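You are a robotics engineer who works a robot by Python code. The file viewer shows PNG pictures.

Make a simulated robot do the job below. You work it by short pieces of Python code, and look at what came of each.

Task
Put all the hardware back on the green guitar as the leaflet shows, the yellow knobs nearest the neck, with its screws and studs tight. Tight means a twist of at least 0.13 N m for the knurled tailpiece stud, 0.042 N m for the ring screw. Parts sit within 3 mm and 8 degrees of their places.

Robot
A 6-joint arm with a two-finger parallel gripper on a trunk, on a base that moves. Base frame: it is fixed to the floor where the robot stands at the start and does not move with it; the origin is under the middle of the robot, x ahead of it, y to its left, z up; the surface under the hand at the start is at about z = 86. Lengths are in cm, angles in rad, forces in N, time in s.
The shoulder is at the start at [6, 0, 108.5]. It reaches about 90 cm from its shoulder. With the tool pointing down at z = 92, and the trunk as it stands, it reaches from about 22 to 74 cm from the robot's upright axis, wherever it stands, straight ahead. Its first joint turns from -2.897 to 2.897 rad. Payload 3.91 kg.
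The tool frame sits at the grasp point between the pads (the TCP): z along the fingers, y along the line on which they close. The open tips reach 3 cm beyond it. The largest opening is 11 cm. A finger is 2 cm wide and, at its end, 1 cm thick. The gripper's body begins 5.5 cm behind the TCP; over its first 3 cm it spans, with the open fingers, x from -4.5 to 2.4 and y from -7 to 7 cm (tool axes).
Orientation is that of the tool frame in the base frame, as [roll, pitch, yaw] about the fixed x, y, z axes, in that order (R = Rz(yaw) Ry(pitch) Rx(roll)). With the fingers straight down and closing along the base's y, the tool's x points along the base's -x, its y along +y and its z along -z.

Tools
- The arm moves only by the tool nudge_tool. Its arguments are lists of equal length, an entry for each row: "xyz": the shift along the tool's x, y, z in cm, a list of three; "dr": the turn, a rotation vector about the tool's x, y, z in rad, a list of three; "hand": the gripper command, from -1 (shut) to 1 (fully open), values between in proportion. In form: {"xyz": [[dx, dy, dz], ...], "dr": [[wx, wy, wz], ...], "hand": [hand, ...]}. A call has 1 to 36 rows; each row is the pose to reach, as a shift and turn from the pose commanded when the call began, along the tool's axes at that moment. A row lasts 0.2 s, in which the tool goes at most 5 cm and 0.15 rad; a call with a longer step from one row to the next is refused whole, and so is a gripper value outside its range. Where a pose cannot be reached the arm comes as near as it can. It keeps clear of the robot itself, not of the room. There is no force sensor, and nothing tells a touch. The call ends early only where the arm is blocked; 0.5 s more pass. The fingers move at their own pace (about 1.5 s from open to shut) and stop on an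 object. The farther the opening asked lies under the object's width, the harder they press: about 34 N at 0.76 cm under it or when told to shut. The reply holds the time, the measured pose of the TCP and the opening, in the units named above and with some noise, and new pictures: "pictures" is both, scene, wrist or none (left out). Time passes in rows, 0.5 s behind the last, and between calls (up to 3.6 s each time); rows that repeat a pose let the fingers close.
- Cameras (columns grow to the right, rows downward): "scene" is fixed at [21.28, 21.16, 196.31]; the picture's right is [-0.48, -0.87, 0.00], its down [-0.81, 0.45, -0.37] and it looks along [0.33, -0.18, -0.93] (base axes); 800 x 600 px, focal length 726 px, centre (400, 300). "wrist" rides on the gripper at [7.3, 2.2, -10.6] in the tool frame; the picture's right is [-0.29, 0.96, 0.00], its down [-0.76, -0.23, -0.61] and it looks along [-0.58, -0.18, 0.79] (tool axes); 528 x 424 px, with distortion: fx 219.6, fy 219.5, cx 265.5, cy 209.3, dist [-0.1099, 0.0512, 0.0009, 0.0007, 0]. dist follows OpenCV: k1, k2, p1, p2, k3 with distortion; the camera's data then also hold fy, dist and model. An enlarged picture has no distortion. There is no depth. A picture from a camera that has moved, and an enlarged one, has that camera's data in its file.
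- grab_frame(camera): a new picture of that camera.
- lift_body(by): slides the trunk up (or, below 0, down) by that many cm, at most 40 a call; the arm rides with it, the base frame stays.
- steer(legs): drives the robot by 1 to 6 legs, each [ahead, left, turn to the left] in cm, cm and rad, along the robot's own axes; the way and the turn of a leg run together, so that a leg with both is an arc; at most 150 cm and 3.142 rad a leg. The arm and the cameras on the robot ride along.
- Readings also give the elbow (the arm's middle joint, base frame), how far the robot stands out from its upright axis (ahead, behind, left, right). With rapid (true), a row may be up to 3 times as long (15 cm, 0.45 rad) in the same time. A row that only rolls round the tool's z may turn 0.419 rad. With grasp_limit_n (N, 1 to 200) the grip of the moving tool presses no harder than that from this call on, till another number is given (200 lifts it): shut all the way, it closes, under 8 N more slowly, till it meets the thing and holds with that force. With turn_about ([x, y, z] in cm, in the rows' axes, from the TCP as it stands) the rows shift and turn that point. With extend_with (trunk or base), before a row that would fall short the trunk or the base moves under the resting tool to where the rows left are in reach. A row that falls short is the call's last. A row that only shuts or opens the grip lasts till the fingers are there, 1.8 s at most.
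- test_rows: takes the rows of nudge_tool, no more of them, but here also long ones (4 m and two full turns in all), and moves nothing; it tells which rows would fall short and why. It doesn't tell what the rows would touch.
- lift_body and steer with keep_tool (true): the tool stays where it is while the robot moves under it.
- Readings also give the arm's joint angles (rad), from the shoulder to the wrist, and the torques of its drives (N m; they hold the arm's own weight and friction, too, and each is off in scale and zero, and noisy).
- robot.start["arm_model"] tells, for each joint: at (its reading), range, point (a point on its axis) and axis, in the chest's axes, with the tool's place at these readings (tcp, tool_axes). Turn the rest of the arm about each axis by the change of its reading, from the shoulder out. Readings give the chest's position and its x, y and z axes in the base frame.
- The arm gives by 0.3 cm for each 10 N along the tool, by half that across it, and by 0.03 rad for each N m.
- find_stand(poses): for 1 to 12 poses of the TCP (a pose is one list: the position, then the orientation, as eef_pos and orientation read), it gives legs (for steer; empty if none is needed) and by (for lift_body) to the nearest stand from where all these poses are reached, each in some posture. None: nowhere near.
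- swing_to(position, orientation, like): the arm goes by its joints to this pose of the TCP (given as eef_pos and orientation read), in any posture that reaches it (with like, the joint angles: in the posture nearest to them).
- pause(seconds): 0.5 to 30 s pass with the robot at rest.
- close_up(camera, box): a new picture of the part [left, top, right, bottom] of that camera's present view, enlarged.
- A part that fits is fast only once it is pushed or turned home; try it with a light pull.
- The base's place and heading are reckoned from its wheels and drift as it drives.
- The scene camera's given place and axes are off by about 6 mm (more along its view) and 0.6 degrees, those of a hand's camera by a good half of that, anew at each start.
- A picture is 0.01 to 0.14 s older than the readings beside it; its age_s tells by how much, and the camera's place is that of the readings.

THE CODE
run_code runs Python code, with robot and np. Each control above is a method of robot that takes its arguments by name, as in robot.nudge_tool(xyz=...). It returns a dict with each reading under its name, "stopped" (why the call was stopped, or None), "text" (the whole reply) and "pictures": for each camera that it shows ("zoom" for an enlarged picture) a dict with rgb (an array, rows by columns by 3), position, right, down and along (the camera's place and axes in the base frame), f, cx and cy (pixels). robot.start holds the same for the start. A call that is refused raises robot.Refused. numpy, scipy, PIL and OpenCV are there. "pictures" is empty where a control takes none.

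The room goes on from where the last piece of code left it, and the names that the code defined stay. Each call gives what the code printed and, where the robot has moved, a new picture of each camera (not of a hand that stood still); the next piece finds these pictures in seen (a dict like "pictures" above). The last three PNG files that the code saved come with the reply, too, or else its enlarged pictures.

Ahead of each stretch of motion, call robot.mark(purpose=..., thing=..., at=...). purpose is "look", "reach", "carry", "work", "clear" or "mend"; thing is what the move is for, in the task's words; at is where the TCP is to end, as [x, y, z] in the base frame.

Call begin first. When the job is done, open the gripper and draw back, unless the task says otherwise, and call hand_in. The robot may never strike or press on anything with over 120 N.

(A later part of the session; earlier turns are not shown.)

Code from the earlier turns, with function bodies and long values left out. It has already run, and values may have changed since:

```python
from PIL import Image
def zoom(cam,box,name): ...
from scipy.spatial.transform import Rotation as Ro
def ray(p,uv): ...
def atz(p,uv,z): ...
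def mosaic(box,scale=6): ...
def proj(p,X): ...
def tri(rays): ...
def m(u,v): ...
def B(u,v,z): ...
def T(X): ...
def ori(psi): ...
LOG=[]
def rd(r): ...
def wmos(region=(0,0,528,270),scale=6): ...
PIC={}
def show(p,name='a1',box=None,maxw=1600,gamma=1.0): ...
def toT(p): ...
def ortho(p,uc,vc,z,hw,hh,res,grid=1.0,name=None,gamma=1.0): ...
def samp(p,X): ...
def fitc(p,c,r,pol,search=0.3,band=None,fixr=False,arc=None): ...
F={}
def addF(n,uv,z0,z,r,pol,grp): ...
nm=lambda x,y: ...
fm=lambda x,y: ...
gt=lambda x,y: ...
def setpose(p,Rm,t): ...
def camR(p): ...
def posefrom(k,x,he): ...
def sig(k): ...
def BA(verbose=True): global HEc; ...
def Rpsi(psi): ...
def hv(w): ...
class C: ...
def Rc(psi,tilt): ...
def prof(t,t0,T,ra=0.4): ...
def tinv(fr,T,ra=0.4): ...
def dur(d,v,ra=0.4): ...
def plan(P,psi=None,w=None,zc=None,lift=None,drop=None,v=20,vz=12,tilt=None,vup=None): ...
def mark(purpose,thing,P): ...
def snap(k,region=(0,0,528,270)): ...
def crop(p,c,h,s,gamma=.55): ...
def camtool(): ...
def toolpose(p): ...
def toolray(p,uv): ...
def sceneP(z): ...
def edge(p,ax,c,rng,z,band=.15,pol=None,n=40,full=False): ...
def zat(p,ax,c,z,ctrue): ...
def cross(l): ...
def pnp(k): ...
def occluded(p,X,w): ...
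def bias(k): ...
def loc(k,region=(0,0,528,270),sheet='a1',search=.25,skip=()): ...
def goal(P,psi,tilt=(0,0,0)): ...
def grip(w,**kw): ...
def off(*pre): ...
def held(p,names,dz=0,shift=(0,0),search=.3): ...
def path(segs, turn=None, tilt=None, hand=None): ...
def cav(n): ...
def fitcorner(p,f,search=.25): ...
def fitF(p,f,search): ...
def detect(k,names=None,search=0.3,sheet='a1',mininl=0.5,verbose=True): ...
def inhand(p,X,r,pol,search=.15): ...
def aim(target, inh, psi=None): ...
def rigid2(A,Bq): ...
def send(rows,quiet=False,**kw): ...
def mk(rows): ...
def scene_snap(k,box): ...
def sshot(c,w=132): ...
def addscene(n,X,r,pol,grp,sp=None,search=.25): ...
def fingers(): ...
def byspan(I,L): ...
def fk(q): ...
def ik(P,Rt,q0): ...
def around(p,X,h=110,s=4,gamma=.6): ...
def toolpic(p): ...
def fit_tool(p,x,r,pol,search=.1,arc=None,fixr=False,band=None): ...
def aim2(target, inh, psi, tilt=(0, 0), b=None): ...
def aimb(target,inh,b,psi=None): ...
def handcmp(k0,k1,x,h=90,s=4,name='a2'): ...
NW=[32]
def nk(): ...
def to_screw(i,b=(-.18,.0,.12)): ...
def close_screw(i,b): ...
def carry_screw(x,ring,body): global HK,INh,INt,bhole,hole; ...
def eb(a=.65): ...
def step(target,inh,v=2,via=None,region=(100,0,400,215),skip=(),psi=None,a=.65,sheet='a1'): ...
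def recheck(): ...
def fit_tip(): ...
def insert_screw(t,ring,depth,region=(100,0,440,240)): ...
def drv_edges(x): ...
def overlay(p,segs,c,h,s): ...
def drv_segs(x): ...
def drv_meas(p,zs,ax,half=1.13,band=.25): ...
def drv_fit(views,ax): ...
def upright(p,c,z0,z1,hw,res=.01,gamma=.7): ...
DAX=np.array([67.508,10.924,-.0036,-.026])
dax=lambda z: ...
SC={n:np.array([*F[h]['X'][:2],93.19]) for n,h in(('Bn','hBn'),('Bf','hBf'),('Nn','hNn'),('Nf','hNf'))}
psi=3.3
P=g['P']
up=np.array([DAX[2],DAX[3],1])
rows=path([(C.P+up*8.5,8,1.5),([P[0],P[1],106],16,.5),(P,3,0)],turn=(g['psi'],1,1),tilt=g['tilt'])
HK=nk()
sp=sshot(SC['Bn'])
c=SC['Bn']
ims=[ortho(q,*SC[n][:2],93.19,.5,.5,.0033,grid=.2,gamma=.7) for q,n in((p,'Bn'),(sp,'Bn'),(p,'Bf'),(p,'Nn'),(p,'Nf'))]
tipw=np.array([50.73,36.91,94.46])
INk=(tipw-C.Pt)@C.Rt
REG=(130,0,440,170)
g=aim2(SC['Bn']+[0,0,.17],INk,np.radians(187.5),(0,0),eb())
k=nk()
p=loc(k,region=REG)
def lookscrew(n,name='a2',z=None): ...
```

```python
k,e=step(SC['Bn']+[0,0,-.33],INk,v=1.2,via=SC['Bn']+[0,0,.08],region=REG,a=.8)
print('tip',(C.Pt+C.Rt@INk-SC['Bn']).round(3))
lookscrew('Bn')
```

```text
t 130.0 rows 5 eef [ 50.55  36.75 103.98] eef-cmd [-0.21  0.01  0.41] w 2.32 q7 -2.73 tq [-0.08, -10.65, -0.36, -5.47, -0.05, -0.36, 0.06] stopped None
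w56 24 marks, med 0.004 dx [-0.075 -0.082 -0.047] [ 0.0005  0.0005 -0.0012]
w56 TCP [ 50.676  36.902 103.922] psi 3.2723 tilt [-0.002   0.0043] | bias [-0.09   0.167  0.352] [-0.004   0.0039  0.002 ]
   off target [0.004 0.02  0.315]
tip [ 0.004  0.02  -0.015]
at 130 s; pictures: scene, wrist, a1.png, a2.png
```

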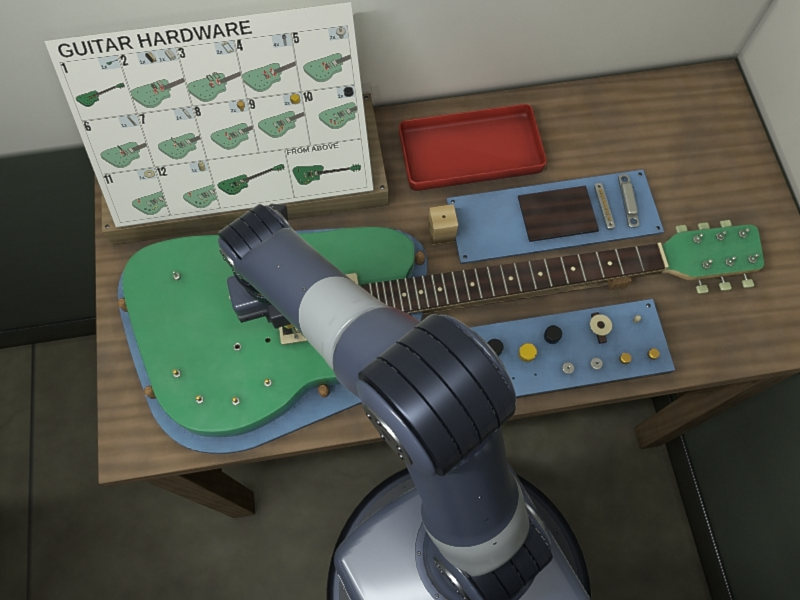

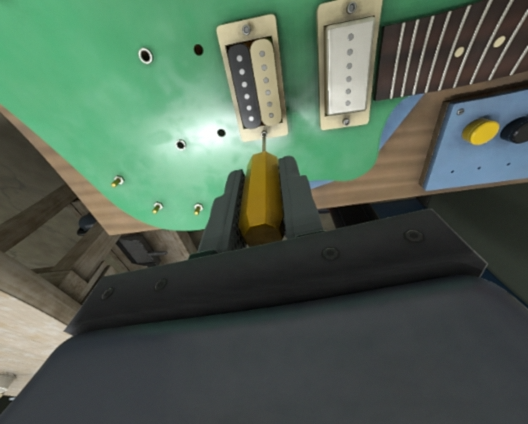

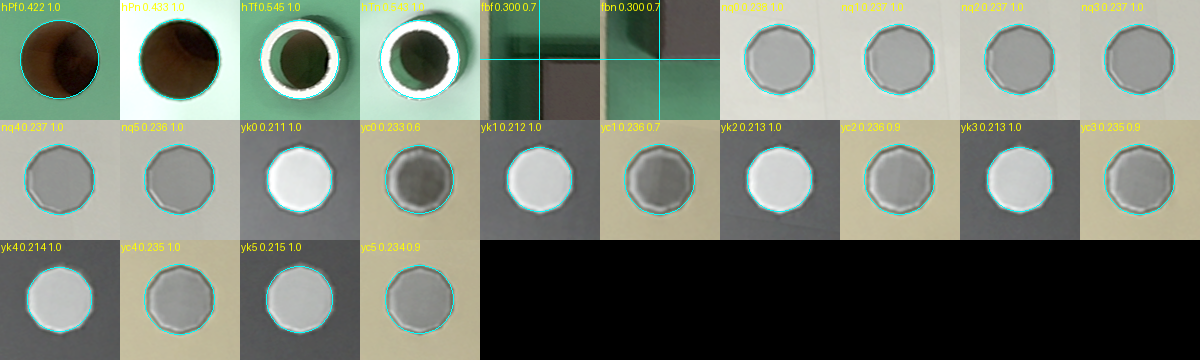

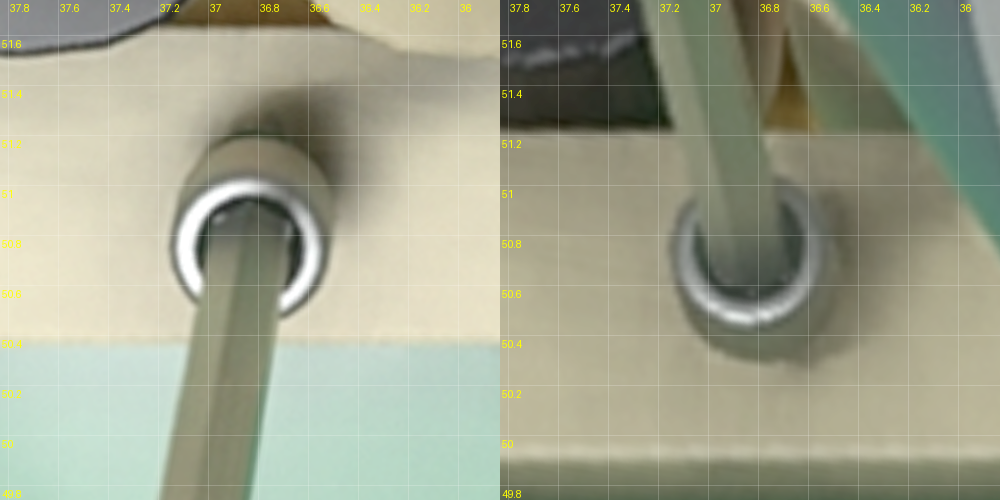

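```python
E=np.array([-.025,.05,0])
def roll_angles(a,vmax=.4):
    n=2
    while True:
        T_=n*.2;s=np.array([prof(k*.2,0,T_,min(.4,T_/2)) for k in range(1,n+1)])*a
        if np.abs(np.diff(np.r_[0,s])).max()<=vmax: return s
        n+=1
def turn_rows(dpsi,ecc,dz=0,vmax=.4,P0=None,psi0=None):
    P0=C.P if P0 is None else P0;psi0=C.psi if psi0 is None else psi0
    c=P0+Rc(psi0,C.tilt)@ecc
    return [(c-Rc(psi0+a,C.tilt)@ecc+[0,0,dz*a/dpsi],psi0+a,C.tilt.copy(),C.w) for a in roll_angles(dpsi,vmax)]
def mk(rows):
    R=Rc(C.psi,C.tilt);dr=[]
    for P,ps,tl,w in rows:
        a=Ro.from_matrix(R.T@Rc(ps,tl)).as_rotvec();n=np.linalg.norm(a)
        if abs(ps-C.psi)>2.5 and a[2]*(ps-C.psi)>0: a=a*(n-2*np.pi)/n
        dr.append([float(x) for x in a])
    return dict(xyz=[[float(x) for x in R.T@(P-C.P)] for P,ps,tl,w in rows],dr=dr,hand=[hv(w) for P,ps,tl,w in rows])
ECC=(INk-E)*[1,1,0];print(ECC,C.tilt)
rows=turn_rows(-np.radians(150),ECC,vmax=.3)
print(np.array(mk(rows)['dr']).round(4)[-2:],np.array(mk(rows)['xyz']).round(3)[-2:])
try: r=send(rows)
except robot.Refused as ex:
    print('refused',ex);r=send(rows,rapid=True)
k=nk();p=loc(k,region=(100,0,440,200))
print('tip',(C.Pt+C.Rt@INk-SC['Bn']).round(3))
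lookscrew('Bn')
```

```text
[ 0.14000954 -0.00877907  0.        ] [0.00205143 0.00037375 0.        ]
[[ 0.     -0.      2.5453]
 [-0.     -0.      2.618 ]] [[ 0.251 -0.095 -0.   ]
 [ 0.257 -0.086  0.   ]]
t 132.6 rows 11 eef [ 50.88  36.76 103.98] eef-cmd [-0.13 -0.1   0.41] w 2.32 q7 -0.12 tq [0.29, -12.04, -0.36, -5.2, -0.43, -0.57, 0.04] stopped None
w57 12 marks, med 0.007 dx [-0.04  -0.123 -0.04 ] [-0.0025  0.      0.0058]
w57 TCP [ 50.98   36.876 103.897] psi 0.6593 tilt [-0.0014  0.0084] | bias [-0.029  0.023  0.327] [-0.0034  0.0081  0.007 ]
tip [ 0.029 -0.013 -0.038]
at 133 s; pictures: scene, wrist, a1.png, a2.png
```

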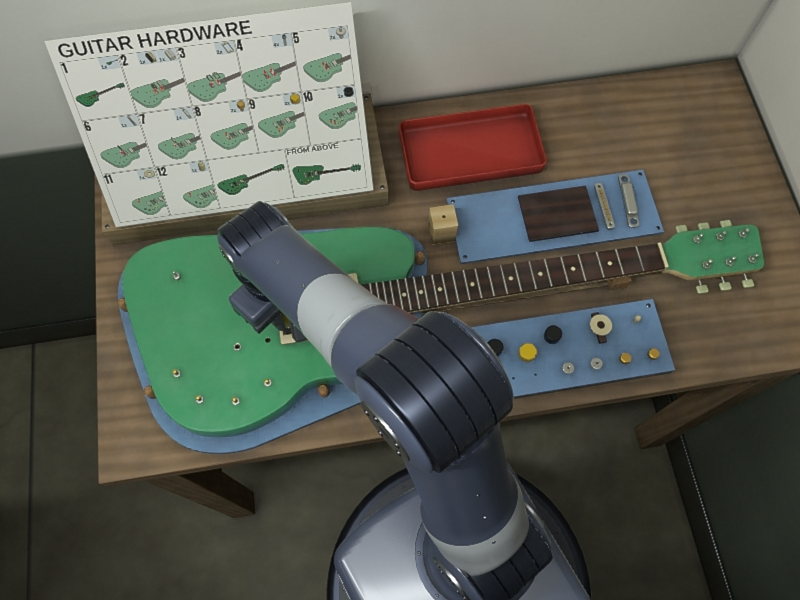

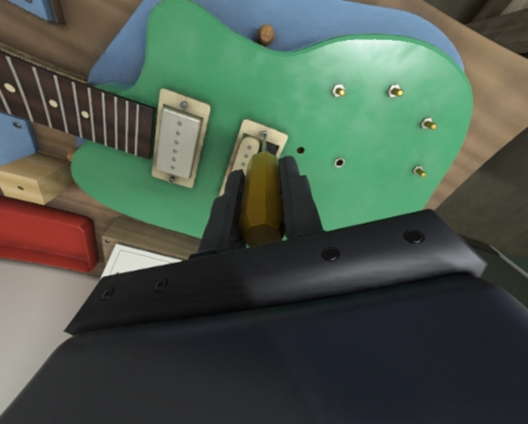

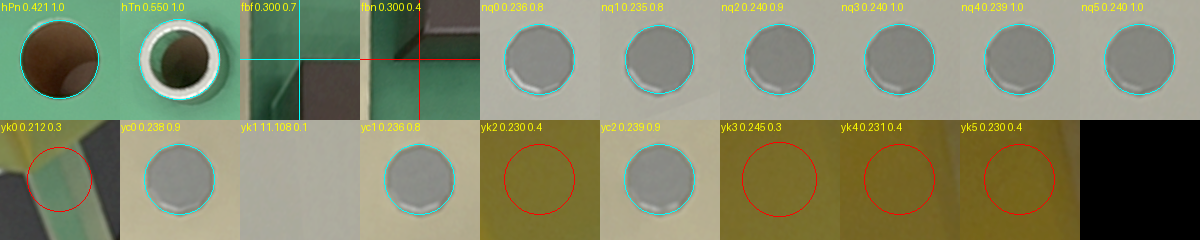

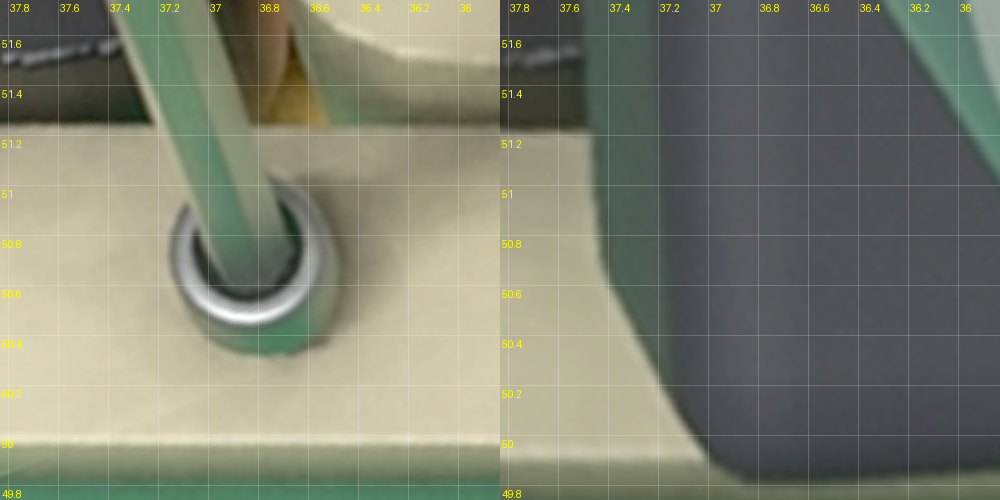

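```python
HIST=[('Bn',0,-.015),('Bn',150,-.038)]
rows=turn_rows(-2.36-C.psi,ECC,dz=0.02)
r=send(rows)
k=nk();p=loc(k,region=(100,0,440,200))
e=C.Pt+C.Rt@INk-SC['Bn'];print('tip',e.round(3),np.degrees(3.27-C.psi))
lookscrew('Bn')
```

```text
t 134.9 rows 10 eef [ 50.71  36.58 103.9 ] eef-cmd [-0.1  -0.08  0.31] w 2.32 q7 2.896 tq [0.61, -11.39, -0.54, -4.61, -0.04, -0.26, 0.06] stopped None
w58 25 marks, med 0.004 dx [-0.084  0.022 -0.054] [0.0011 0.0008 0.0119]
w58 TCP [ 50.694  36.803 103.87 ] psi -2.3486 tilt [-0.0002  0.0065] | bias [-0.115  0.147  0.28 ] [-0.0022  0.0062  0.0114]
tip [-0.011  0.019 -0.068] 322.57523865865346
at 135 s; pictures: scene, wrist, a1.png, a2.png
```

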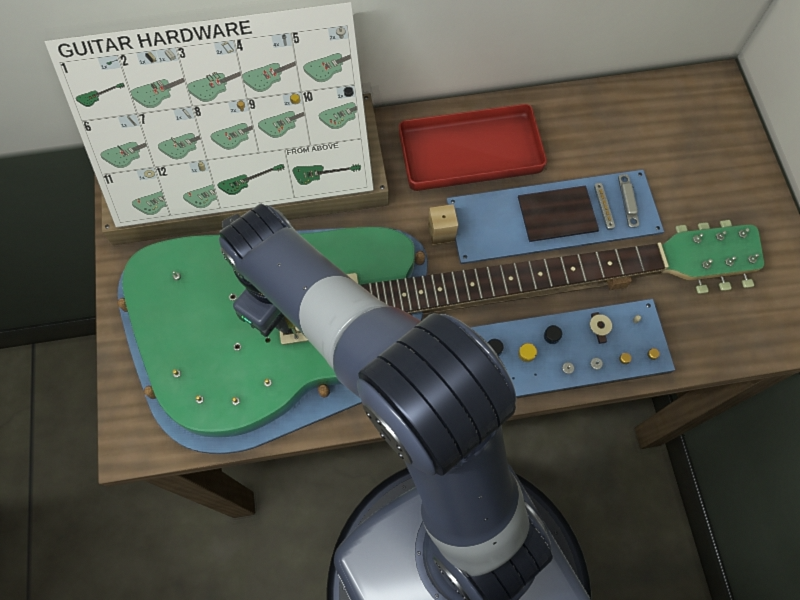

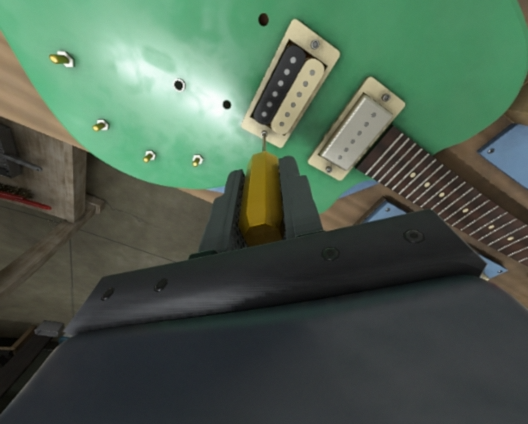

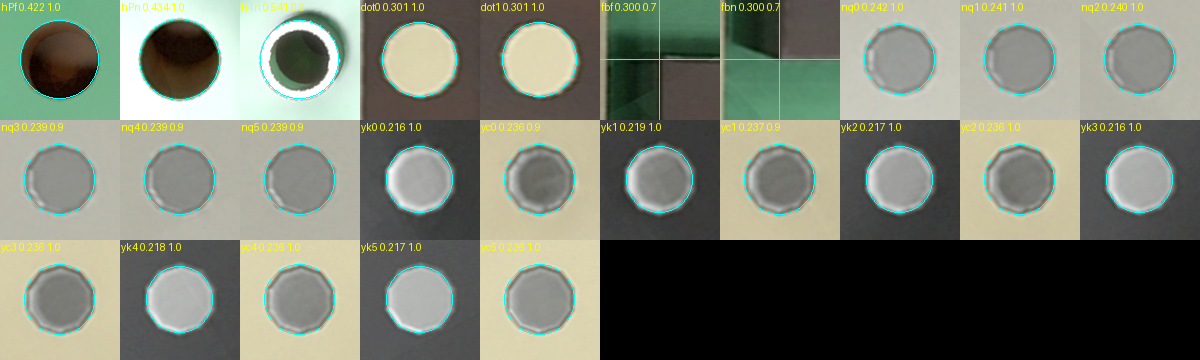

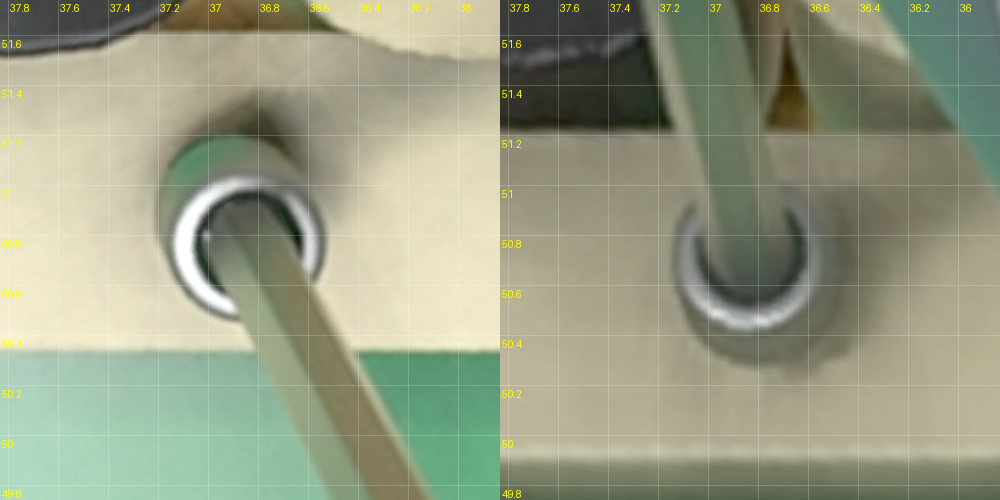

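```python
STK=np.radians(300);PITCH=.06
def rewind_rows(a=STK,lift=.7,dz=0,shift=(0,0)):
    sh=np.array([shift[0],shift[1],0])
    rows=[(C.P+[0,0,lift*f],C.psi,C.tilt.copy(),C.w) for f in(.55,1.)]
    rows+=[(P+sh,ps,tl,w) for P,ps,tl,w in turn_rows(a,ECC,P0=rows[-1][0],vmax=.41)]
    P,ps,tl,w=rows[-1]
    rows+=[(P+[0,0,(dz-lift)*f],ps,tl,w) for f in(.3,.65,1.)]
    return rows
def status(n,region=(100,0,440,200),look=True):
    p=loc(nk(),region=region,sheet=None);e=C.Pt+C.Rt@INk-SC[n];print('   tip',e.round(3))
    if look: lookscrew(n,z=SC[n][2]+e[2]+.015)
    return e
rows=rewind_rows();print(len(rows))
r=send(rows)
e=status('Bn')
```

```text
20
t 139.0 rows 20 eef [ 50.61  36.78 103.85] eef-cmd [-0.16 -0.01  0.26] w 2.32 q7 -2.342 tq [0.43, -10.04, -0.51, -4.82, -0.01, -0.05, 0.08] stopped None
w59 21 marks, med 0.004 dx [ 0.187 -0.042  0.144] [-0.0005 -0.0015 -0.0011]
w59 TCP [ 50.807  36.914 103.983] psi 2.8768 tilt [0.0043 0.0033] | bias [0.041 0.125 0.393] [0.0023 0.0029 0.0008]
   tip [0.127 0.057 0.046]
at 139 s; pictures: scene, wrist, a2.png
```

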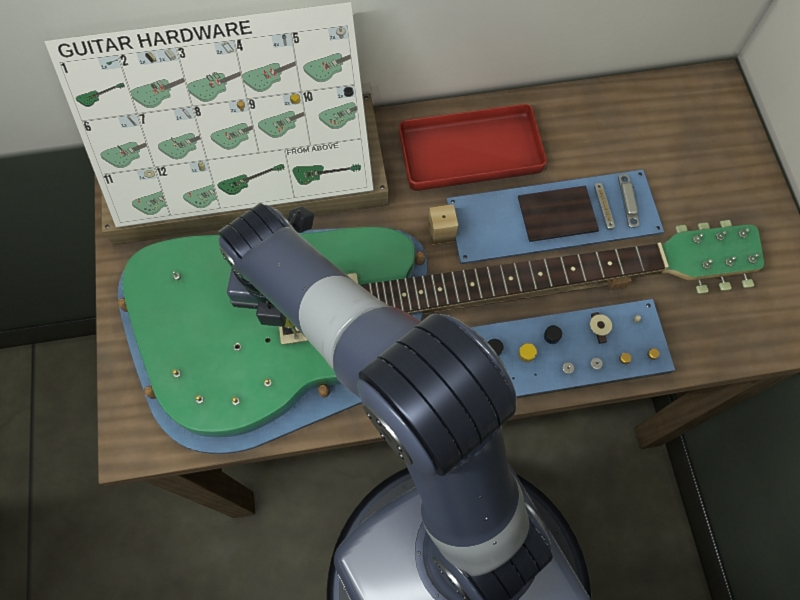

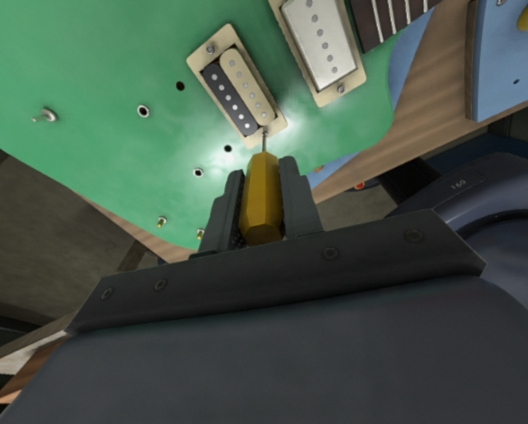

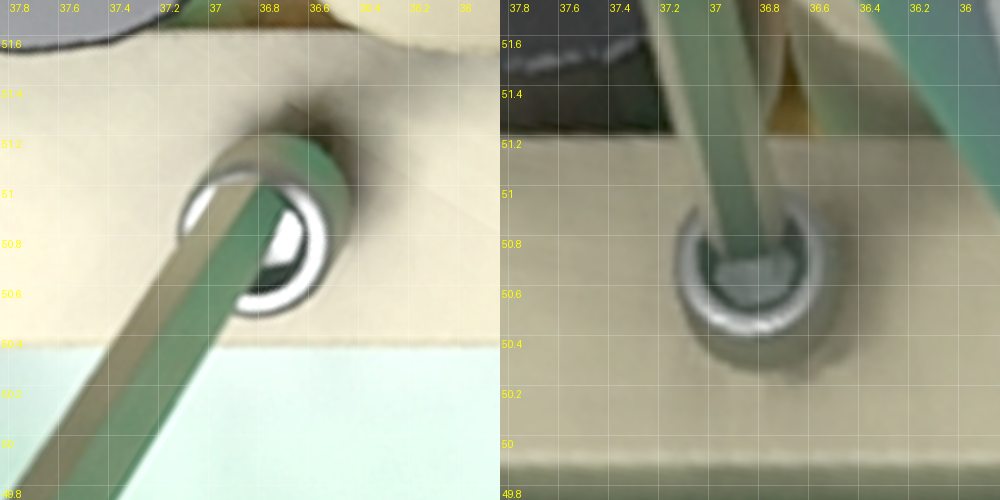

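```python
def enter_rows(n,zeng,b,pre=.22):
    c=SC[n]
    g1=aimb([c[0],c[1],c[2]+zeng+.2],INk,b);g2=aimb([c[0],c[1],c[2]+zeng-pre],INk,b)
    return path([(g1['P'],2.,.0),(g2['P'],1.5,0)])
mark('mend','ring screw',C.P)
b=np.array([-.05,.135,.04])
r=send(enter_rows('Bn',-.068,b))
e=status('Bn')
```

```text
t 140.6 rows 7 eef [ 50.62  36.73 103.85] eef-cmd [-0.11  0.01  0.24] w 2.32 q7 -2.344 tq [0.3, -10.34, -0.72, -4.56, -0.29, -0.2, 0.02] stopped None
w60 21 marks, med 0.003 dx [-0.035 -0.039 -0.069] [ 0.0008 -0.0004  0.0003]
w60 TCP [ 50.733  36.857 103.866] psi 2.8747 tilt [0.0074 0.0069] | bias [0.003 0.135 0.256] [ 0.0054  0.0066 -0.0013]
   tip [ 0.013  0.033 -0.072]
at 141 s; pictures: scene, wrist, a2.png
```

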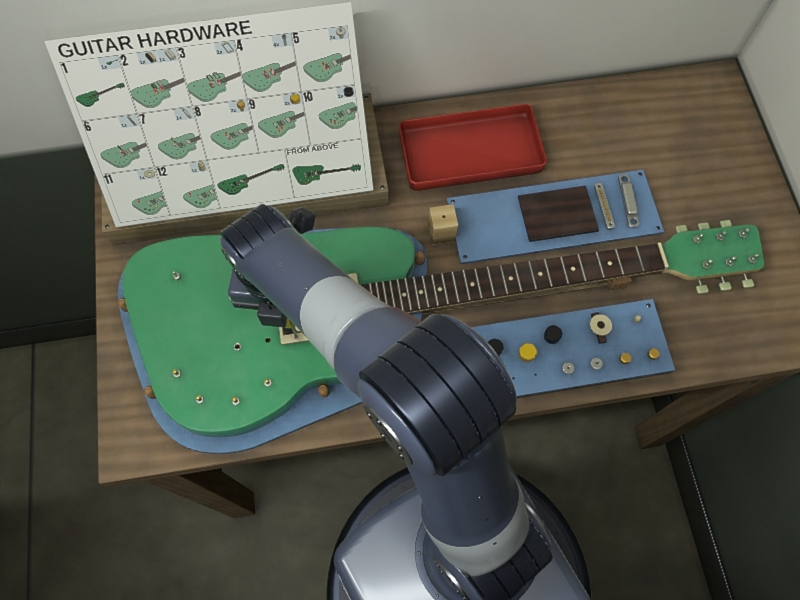

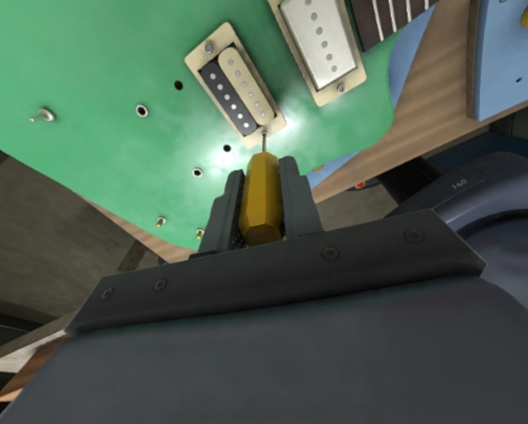

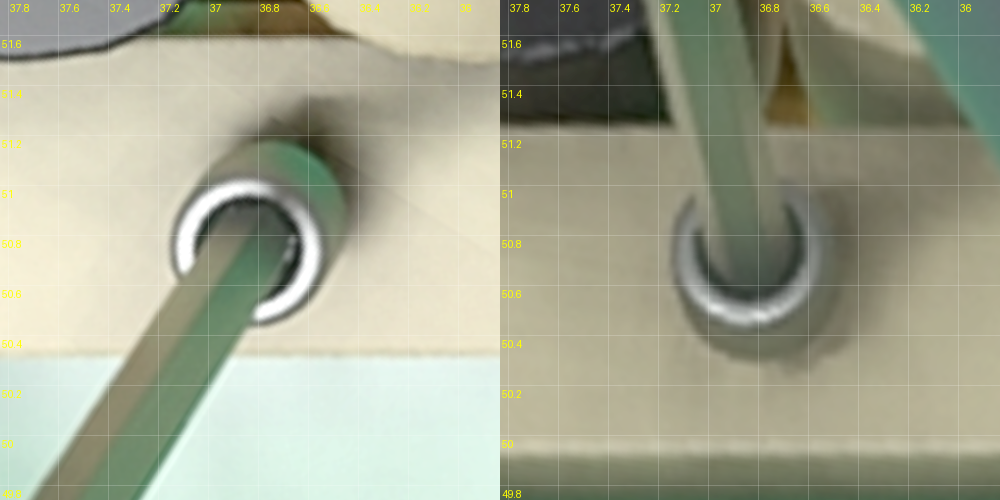

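```python
def back_rows(a=STK,lift=.55):
    rows=[(C.P+[0,0,lift*f],C.psi,C.tilt.copy(),C.w) for f in(.55,1.)]
    return rows+turn_rows(a,ECC,P0=rows[-1][0],vmax=.41)
mark('work','ring screw',C.P)
r=send(turn_rows(-STK,ECC,dz=-.05,vmax=.41))
e=status('Bn',look=False);zeng=e[2]
r=send(back_rows())
e=status('Bn')
```

```text
t 144.1 rows 15 eef [ 50.65  36.64 103.85] eef-cmd [-0.12  0.06  0.29] w 2.32 q7 2.894 tq [0.49, -11.01, -0.48, -5.0, -0.36, -0.12, -0.01] stopped None
w61 25 marks, med 0.004 dx [ 0.028 -0.052 -0.101] [ 0.0042  0.0001 -0.0019]
w61 TCP [ 50.624  36.74  103.782] psi -2.3605 tilt [0.0058 0.0004] | bias [-0.15   0.15   0.223] [ 0.0038  0.     -0.0005]
   tip [-0.015  0.02  -0.154]
t 148.0 rows 17 eef [ 50.75  36.79 103.93] eef-cmd [ 0.02  0.06 -0.18] w 2.32 q7 -2.337 tq [-0.52, -14.02, -0.4, -5.82, -0.09, 0.09, 0.08] stopped None
w62 21 marks, med 0.004 dx [ 0.085  0.029 -0.075] [ 0.0002 -0.0006 -0.0004]
w62 TCP [ 50.77   36.949 104.05 ] psi 2.8732 tilt [0.0055 0.002 ] | bias [ 0.04   0.226 -0.06 ] [ 0.0034  0.0016 -0.0028]
   tip [0.104 0.104 0.112]
at 148 s; pictures: scene, wrist, a2.png
```

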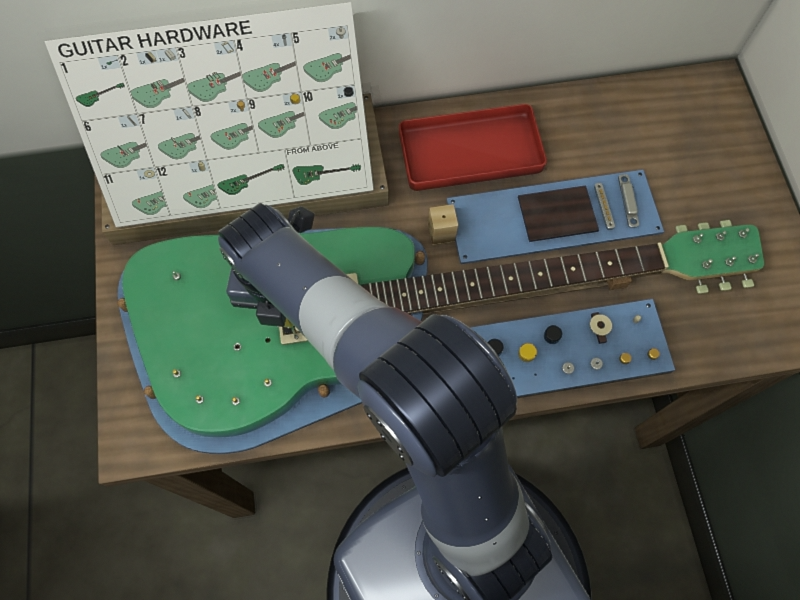

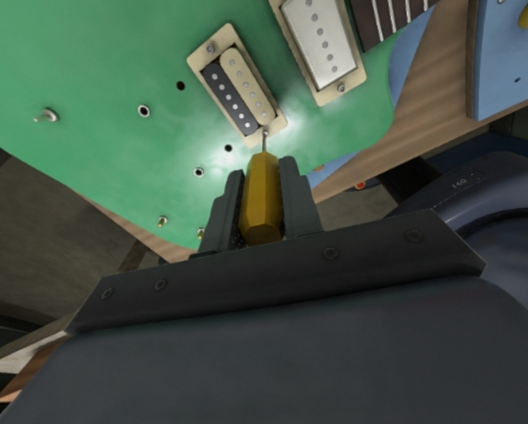

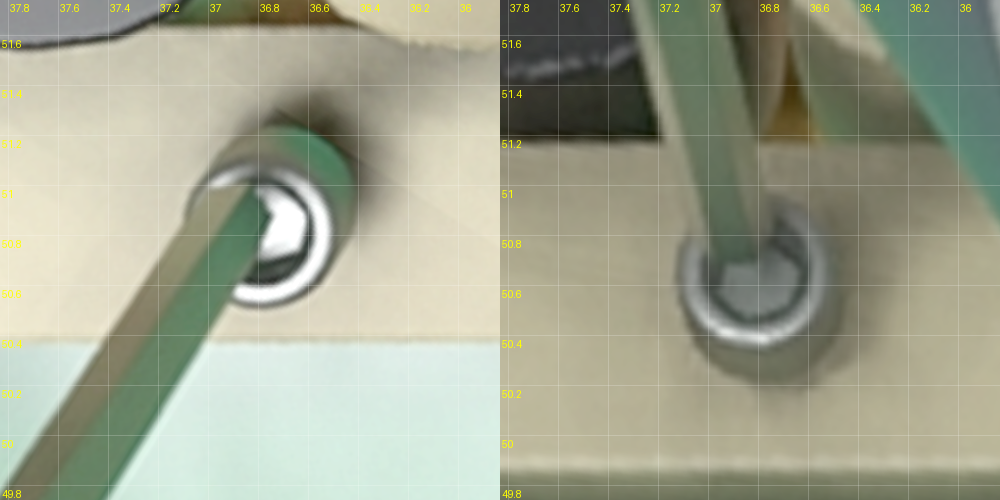

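```python
def headz(n,z0,sp=None,k=None):
    p=PIC[k or 'w%d'%NW[0]];c=np.array([SC[n][0],SC[n][1],z0]);rays=[];out=[]
    for q in (p,sp):
        if q is None: continue
        a=np.degrees(np.arctan2(*(q['position']-c)[[1,0]]))
        f=fitc(q,c,.3,'l',.06,arc=(a-125,a+125),band=.05)
        o,d=ray(q,proj(q,f['c']));rays.append((o,d));s=((c-o)[:2]@d[:2])/(d[:2]@d[:2]);out.append((round(float(o[2]+s*d[2]),3),round(f['r'],3),round(f['inl'],2)))
    if len(rays)==2: out.append(tri(rays)[0].round(3))
    return out
for k in('w54','w55','w56','w57','w58','w59','w60','w61'): print(k,headz('Bn',93.12,k=k))
print(headz('Bn',93.05,sshot(SC['Bn'])))
```

```text
w54 [(93.201, np.float64(0.282), 1.0)]
w55 [(93.203, np.float64(0.285), 0.8)]
w56 [(93.195, np.float64(0.283), 0.9)]
w57 [(93.16, np.float64(0.282), 0.78)]
w58 [(93.124, np.float64(0.28), 0.86)]
w59 [(93.136, np.float64(0.285), 0.8)]
w60 [(93.151, np.float64(0.282), 0.9)]
w61 [(93.061, np.float64(0.279), 0.88)]
[(93.072, np.float64(0.28), 0.7), (93.048, np.float64(0.283), 0.88), array([50.742, 36.84 , 93.054])]
at 148 s; pictures: 1576_zoom.png
```

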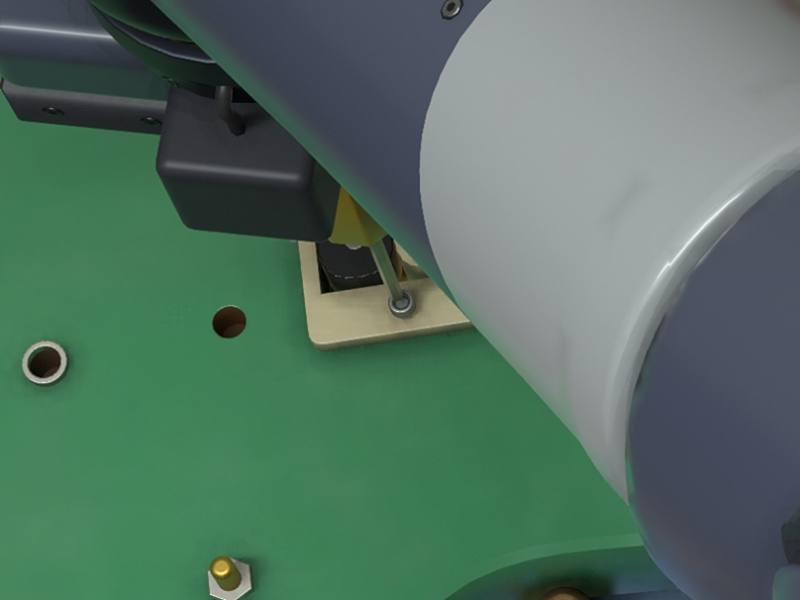

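```python
def stroke(n,zeng,ang=STK,a=.7,pre=.22):
    rows=enter_rows(n,zeng,eb(a),pre)
    rows+=turn_rows(-ang,ECC,dz=-.08*ang/(2*np.pi),vmax=.41,P0=rows[-1][0],psi0=rows[-1][1])
    r=send(rows);e=status(n,look=False);print('   head',headz(n,SC[n][2]+e[2]+.03));return e
e=stroke('Bn',-.15);zeng=e[2]
lookscrew('Bn',z=93.0)
```

```text
t 152.6 rows 21 eef [ 50.67  36.58 103.56] eef-cmd [-0.05  0.07  0.03] w 2.32 q7 2.887 tq [0.56, -11.92, -0.37, -5.02, -0.23, -0.09, 0.05] stopped None
w63 25 marks, med 0.005 dx [-0.109  0.174 -0.007] [-0.0008  0.0004  0.0131]
w63 TCP [ 50.707  36.721 103.655] psi -2.3472 tilt [0.0061 0.0081] | bias [-0.014  0.216  0.125] [0.004  0.0077 0.0128]
   tip [-0.016  0.005 -0.282]
   head [(93.024, np.float64(0.282), 0.88)]
at 153 s; pictures: scene, wrist, a2.png
```

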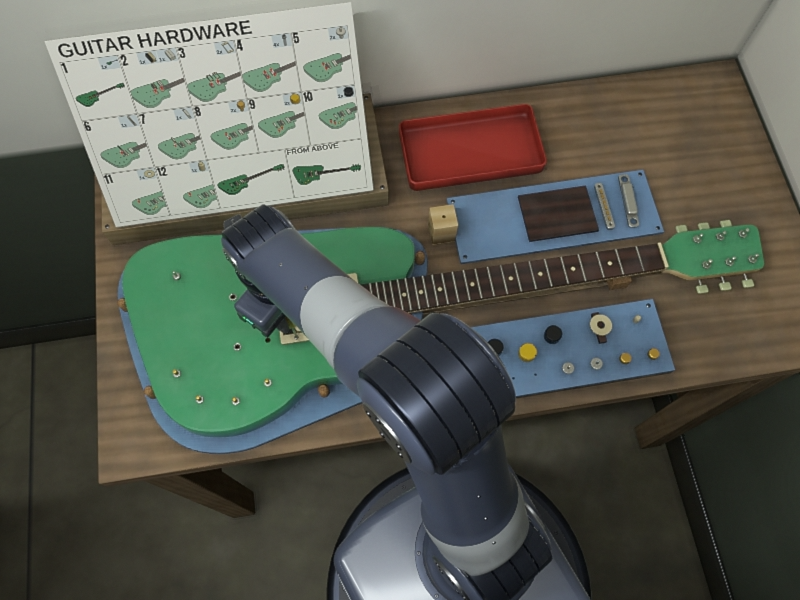

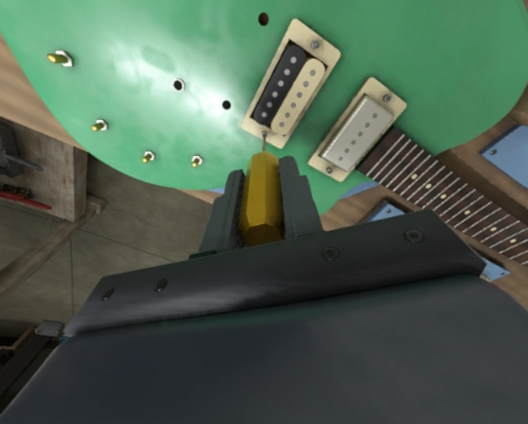

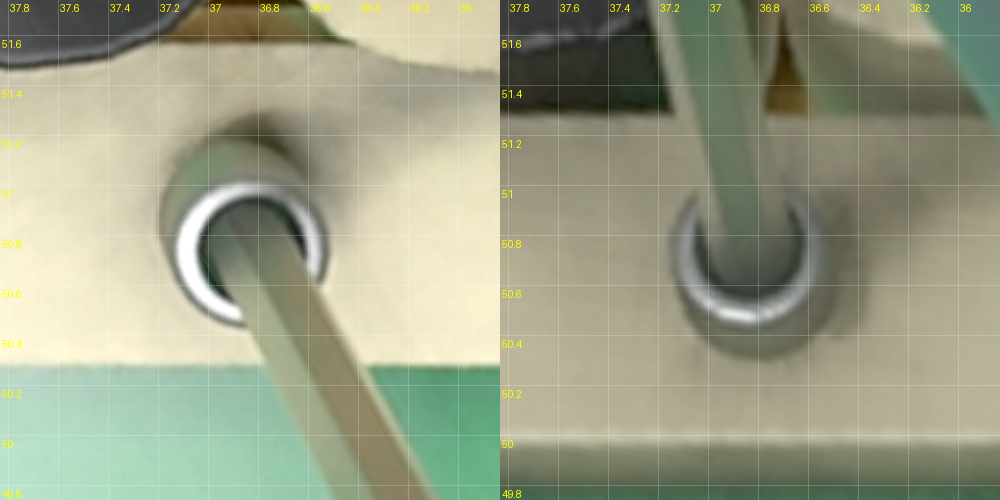

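```python
r=send(back_rows(lift=.6))
e=status('Bn',look=False);print(headz('Bn',93.0,sshot(SC['Bn'])))
lookscrew('Bn',z=93.0,name='a1')
assert e[2]>-.12
e=stroke('Bn',-.29);zeng=e[2]
lookscrew('Bn',z=92.95)
```

```text
t 156.3 rows 17 eef [ 50.55  36.66 104.17] eef-cmd [-0.13  0.02  0.04] w 2.32 q7 -2.335 tq [-0.14, -13.87, -0.41, -5.97, -0.09, -0.1, 0.09] stopped None
w64 21 marks, med 0.005 dx [-0.02  -0.007 -0.084] [-0.0012  0.0009 -0.0047]
w64 TCP [ 50.628  36.762 104.129] psi 2.8695 tilt [ 0.0018 -0.0006] | bias [-0.049  0.123 -0.002] [-0.0002 -0.001  -0.0064]
   tip [-0.011 -0.124  0.191]
[(93.031, np.float64(0.287), 0.72), (92.986, np.float64(0.282), 0.68), array([50.737, 36.84 , 93.003])]
t 160.9 rows 21 eef [ 50.67  36.76 103.56] eef-cmd [-0.09  0.14  0.21] w 2.32 q7 2.896 tq [-0.06, -12.15, -0.42, -4.7, -0.09, 0.04, 0.04] stopped None
w65 25 marks, med 0.004 dx [ 0.038  0.074 -0.045] [0.0003 0.     0.0105]
w65 TCP [ 50.65   36.761 103.58 ] psi -2.3503 tilt [0.0028 0.0022] | bias [-0.106  0.142  0.23 ] [0.0007 0.0018 0.0097]
   tip [-0.008  0.009 -0.358]
   head [(92.954, np.float64(0.282), 0.87)]
at 161 s; pictures: scene, wrist, a1.png, a2.png
```

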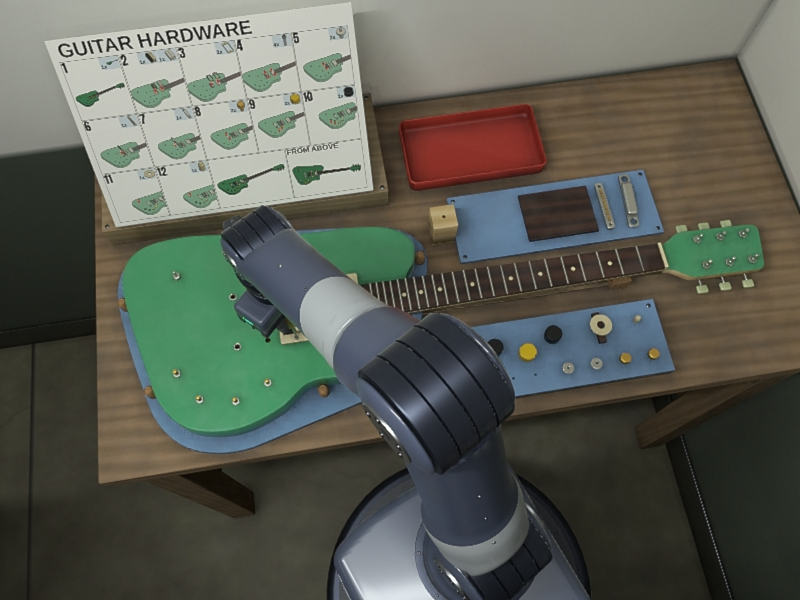

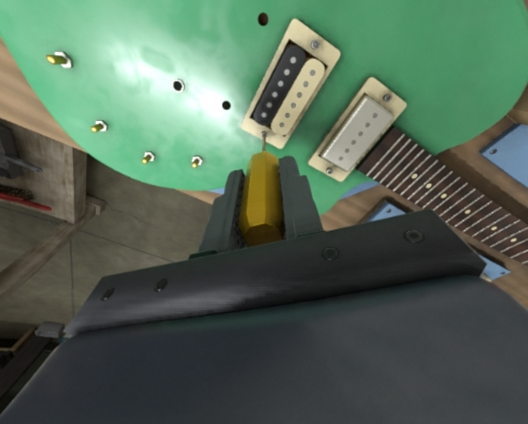

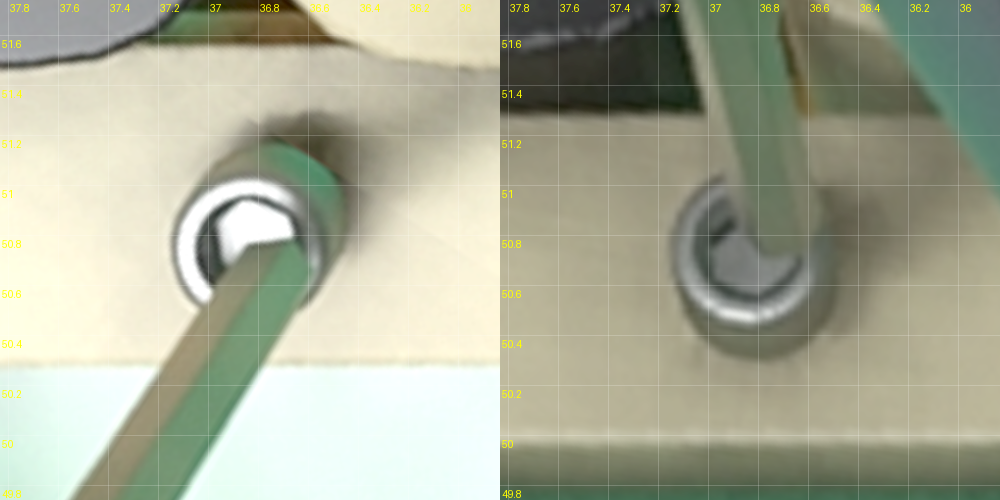

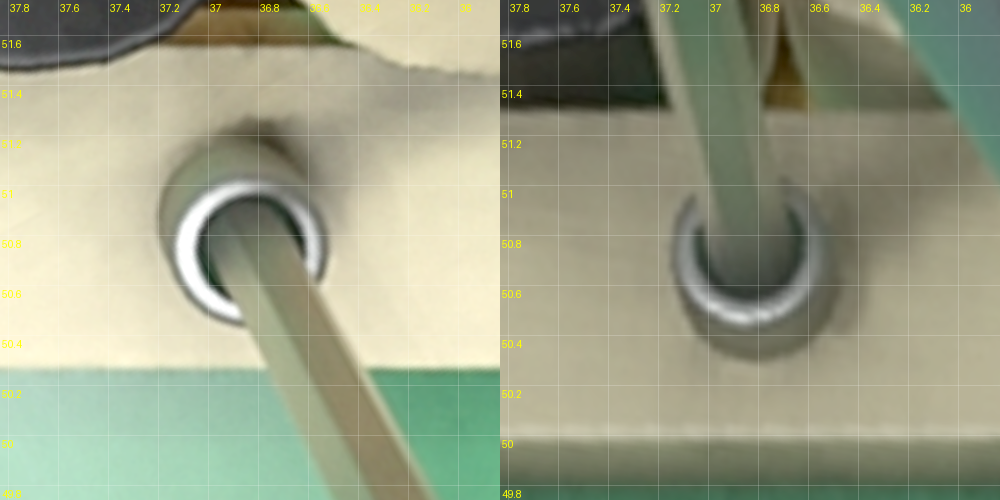

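```python
r=send(back_rows(lift=.6))
e=status('Bn',look=False);print(headz('Bn',92.95,sshot(SC['Bn'])))
assert e[2]>-.18
def twist(k=None):
    tp=toolpic(PIC[k or 'w%d'%NW[0]])
    u_,s=edge(tp,'u',-.91,(-.15,.33),3.38,band=.12,full=True);v1,s1=edge(tp,'v',.9,(-.35,.2),3.38,band=.08,full=True);v2,s2=edge(tp,'v',-.735,(-.35,.2),3.38,band=.08,full=True)
    return np.round([u_,v1,v2,-s,s1,s2],3)
RG2=(100,0,440,250)
rows=enter_rows('Bn',-.36,eb(.7));rows+=turn_rows(-np.radians(20),ECC,P0=rows[-1][0],psi0=rows[-1][1])
r=send(rows);e=status('Bn',RG2,look=False);print(twist('w53'),twist('w54'),twist())
tq7=np.array([l['joint torques'][6] for l in LOG]);print('idle torque',tq7[:-1].mean(),tq7[:-1].std())
lookscrew('Bn',z=92.95)
```

```text
t 164.6 rows 17 eef [ 50.71  36.71 104.01] eef-cmd [ 0.   -0.04  0.06] w 2.32 q7 -2.337 tq [0.15, -13.99, -0.48, -6.32, -0.06, 0.05, 0.09] stopped None
w66 21 marks, med 0.003 dx [-0.001  0.027 -0.039] [-0.0002 -0.0004 -0.0057]
w66 TCP [ 50.743  36.907 103.916] psi 2.8708 tilt [-0.0001  0.0071] | bias [ 0.031  0.155 -0.034] [-0.0021  0.0068 -0.0052]
   tip [ 0.022  0.001 -0.021]
[(92.978, np.float64(0.283), 0.91), (92.93, np.float64(0.284), 0.8), array([50.738, 36.84 , 92.948])]
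t 166.6 rows 8 eef [ 50.59  36.65 103.59] eef-cmd [-0.17 -0.14  0.22] w 2.32 q7 -1.997 tq [0.21, -11.81, -0.57, -4.88, 0.09, 0.15, 0.07] stopped None
w67 20 marks, med 0.006 dx [0.151 0.103 0.013] [ 0.0002 -0.0013  0.0099]
w67 TCP [ 50.71   36.865 103.575] psi 2.5427 tilt [0.0083 0.0004] | bias [-0.047  0.071  0.206] [0.0062 0.     0.0157]
   tip [ 0.032  0.021 -0.363]
[-0.916  0.909 -0.737  0.007  0.003  0.007] [-0.916  0.905 -0.734  0.002  0.     0.023] [-0.919  0.901 -0.739  0.002  0.002  0.02 ]
idle torque 0.034305555555555554 0.034027210879631516
at 167 s; pictures: scene, wrist, a2.png
```

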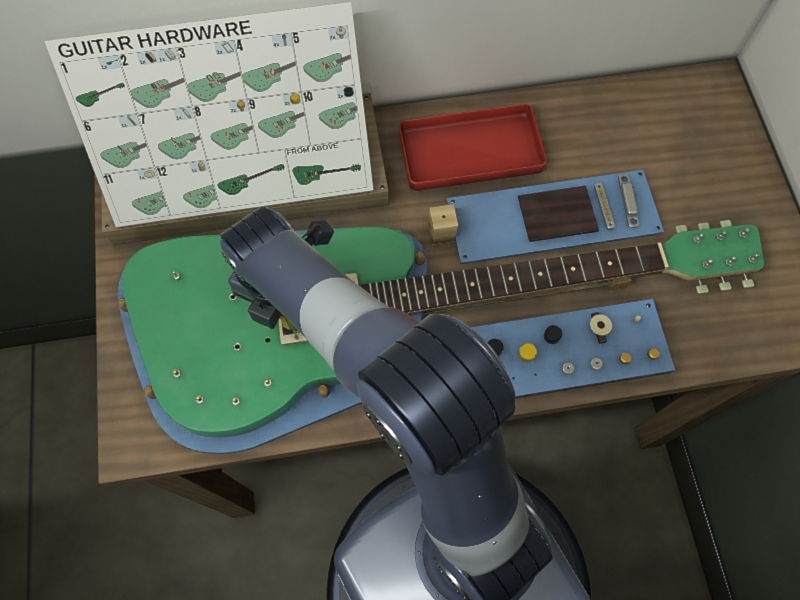

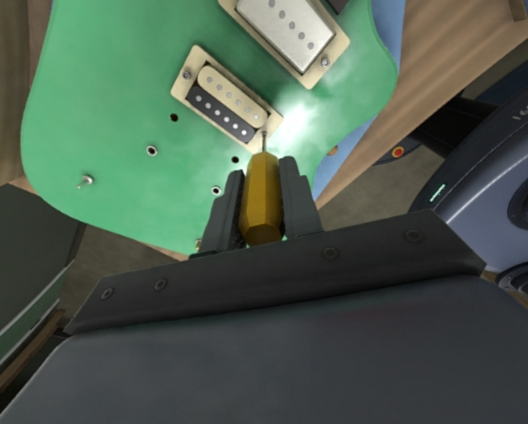

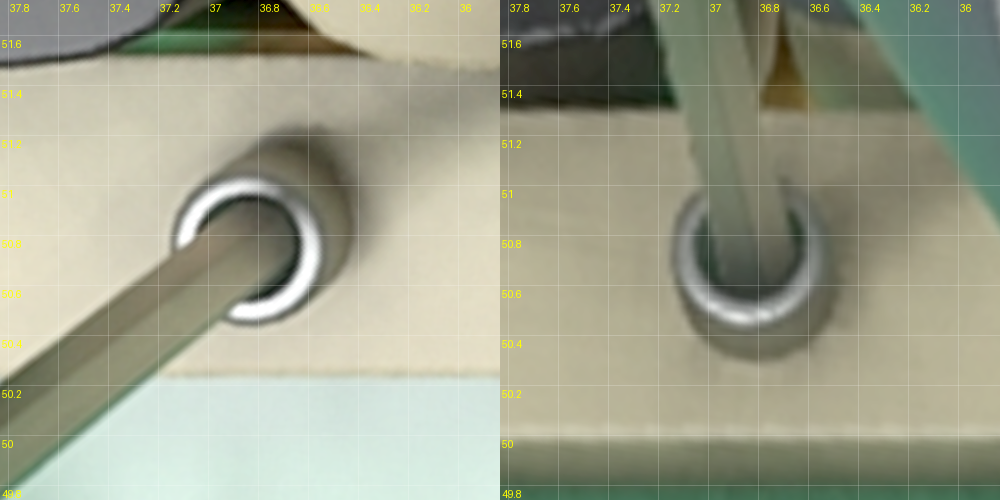

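```python
def quick_twist():
    PIC['tmp']=toT(wmos((215,190,303,262)));PIC['tmp']['dx']=np.zeros(6);return twist('tmp')
def tighten(n,stepdeg=30,maxn=9,thr=.13):
    tot=0
    for i in range(maxn):
        if LOG[-1]['joint angles'][6]+np.radians(stepdeg)>2.96: print('end of wrist travel');break
        r=send(turn_rows(-np.radians(stepdeg),ECC,dz=-.005),quiet=True);tot+=stepdeg;tw=quick_twist()
        print(tot,'tq',r['joint torques'],'w',r['grip_width'],'q7',r['joint angles'][6],tw)
        if r['stopped'] or r['joint torques'][6]>thr or abs(tw[3]-TW0[3])>.02: break
    return tot
TW0=twist()
tot=tighten('Bn')
e=status('Bn',RG2,look=False);print(headz('Bn',92.92));lookscrew('Bn',z=92.92)
```

```text
30 tq [-0.7, -11.43, -0.47, -5.64, 0.03, -0.24, 0.0] w 2.32 q7 -1.461 [-0.92   0.906 -0.735 -0.003  0.003  0.022]
60 tq [-0.26, -11.6, -0.3, -5.6, -0.02, -0.22, 0.07] w 2.32 q7 -0.935 [-0.921  0.907 -0.734 -0.003  0.001  0.023]
90 tq [0.54, -11.87, -0.36, -5.55, -0.03, 0.01, 0.05] w 2.32 q7 -0.414 [-0.921  0.906 -0.734 -0.002  0.001  0.021]
120 tq [0.61, -11.79, -0.42, -5.54, -0.04, -0.03, 0.0] w 2.32 q7 0.103 [-0.921  0.906 -0.734 -0.003  0.002  0.024]
150 tq [0.62, -11.96, -0.4, -5.25, -0.01, -0.14, 0.06] w 2.32 q7 0.623 [-0.92   0.902 -0.738 -0.002  0.11   0.021]
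180 tq [-0.07, -12.38, -0.55, -4.86, 0.09, -0.04, 0.06] w 2.32 q7 1.145 [-0.921  0.934 -0.738 -0.003  0.113  0.021]
210 tq [-0.29, -11.75, -0.28, -5.93, -0.04, -0.26, 0.06] w 2.32 q7 1.674 [-0.92   0.847 -0.738 -0.002 -0.002  0.021]
240 tq [0.62, -11.9, -0.25, -5.16, -0.14, -0.13, 0.06] w 2.32 q7 2.187 [-0.92   0.902 -0.737 -0.002  0.006  0.024]
270 tq [0.53, -12.14, -0.41, -5.49, -0.37, -0.4, 0.08] w 2.32 q7 2.714 [-0.92   0.903 -0.745 -0.003  0.002  0.004]
w68 23 marks, med 0.006 dx [ 0.025  0.02  -0.01 ] [-0.0011  0.0009  0.0049]
w68 TCP [ 50.668  36.751 103.533] psi -2.1785 tilt [0.0022 0.0039] | bias [-0.135  0.15   0.209] [0.0002 0.0036 0.0069]
   tip [-0.02   0.012 -0.405]
[(92.887, np.float64(0.278), 0.87)]
at 174 s; pictures: scene, wrist, a2.png
```

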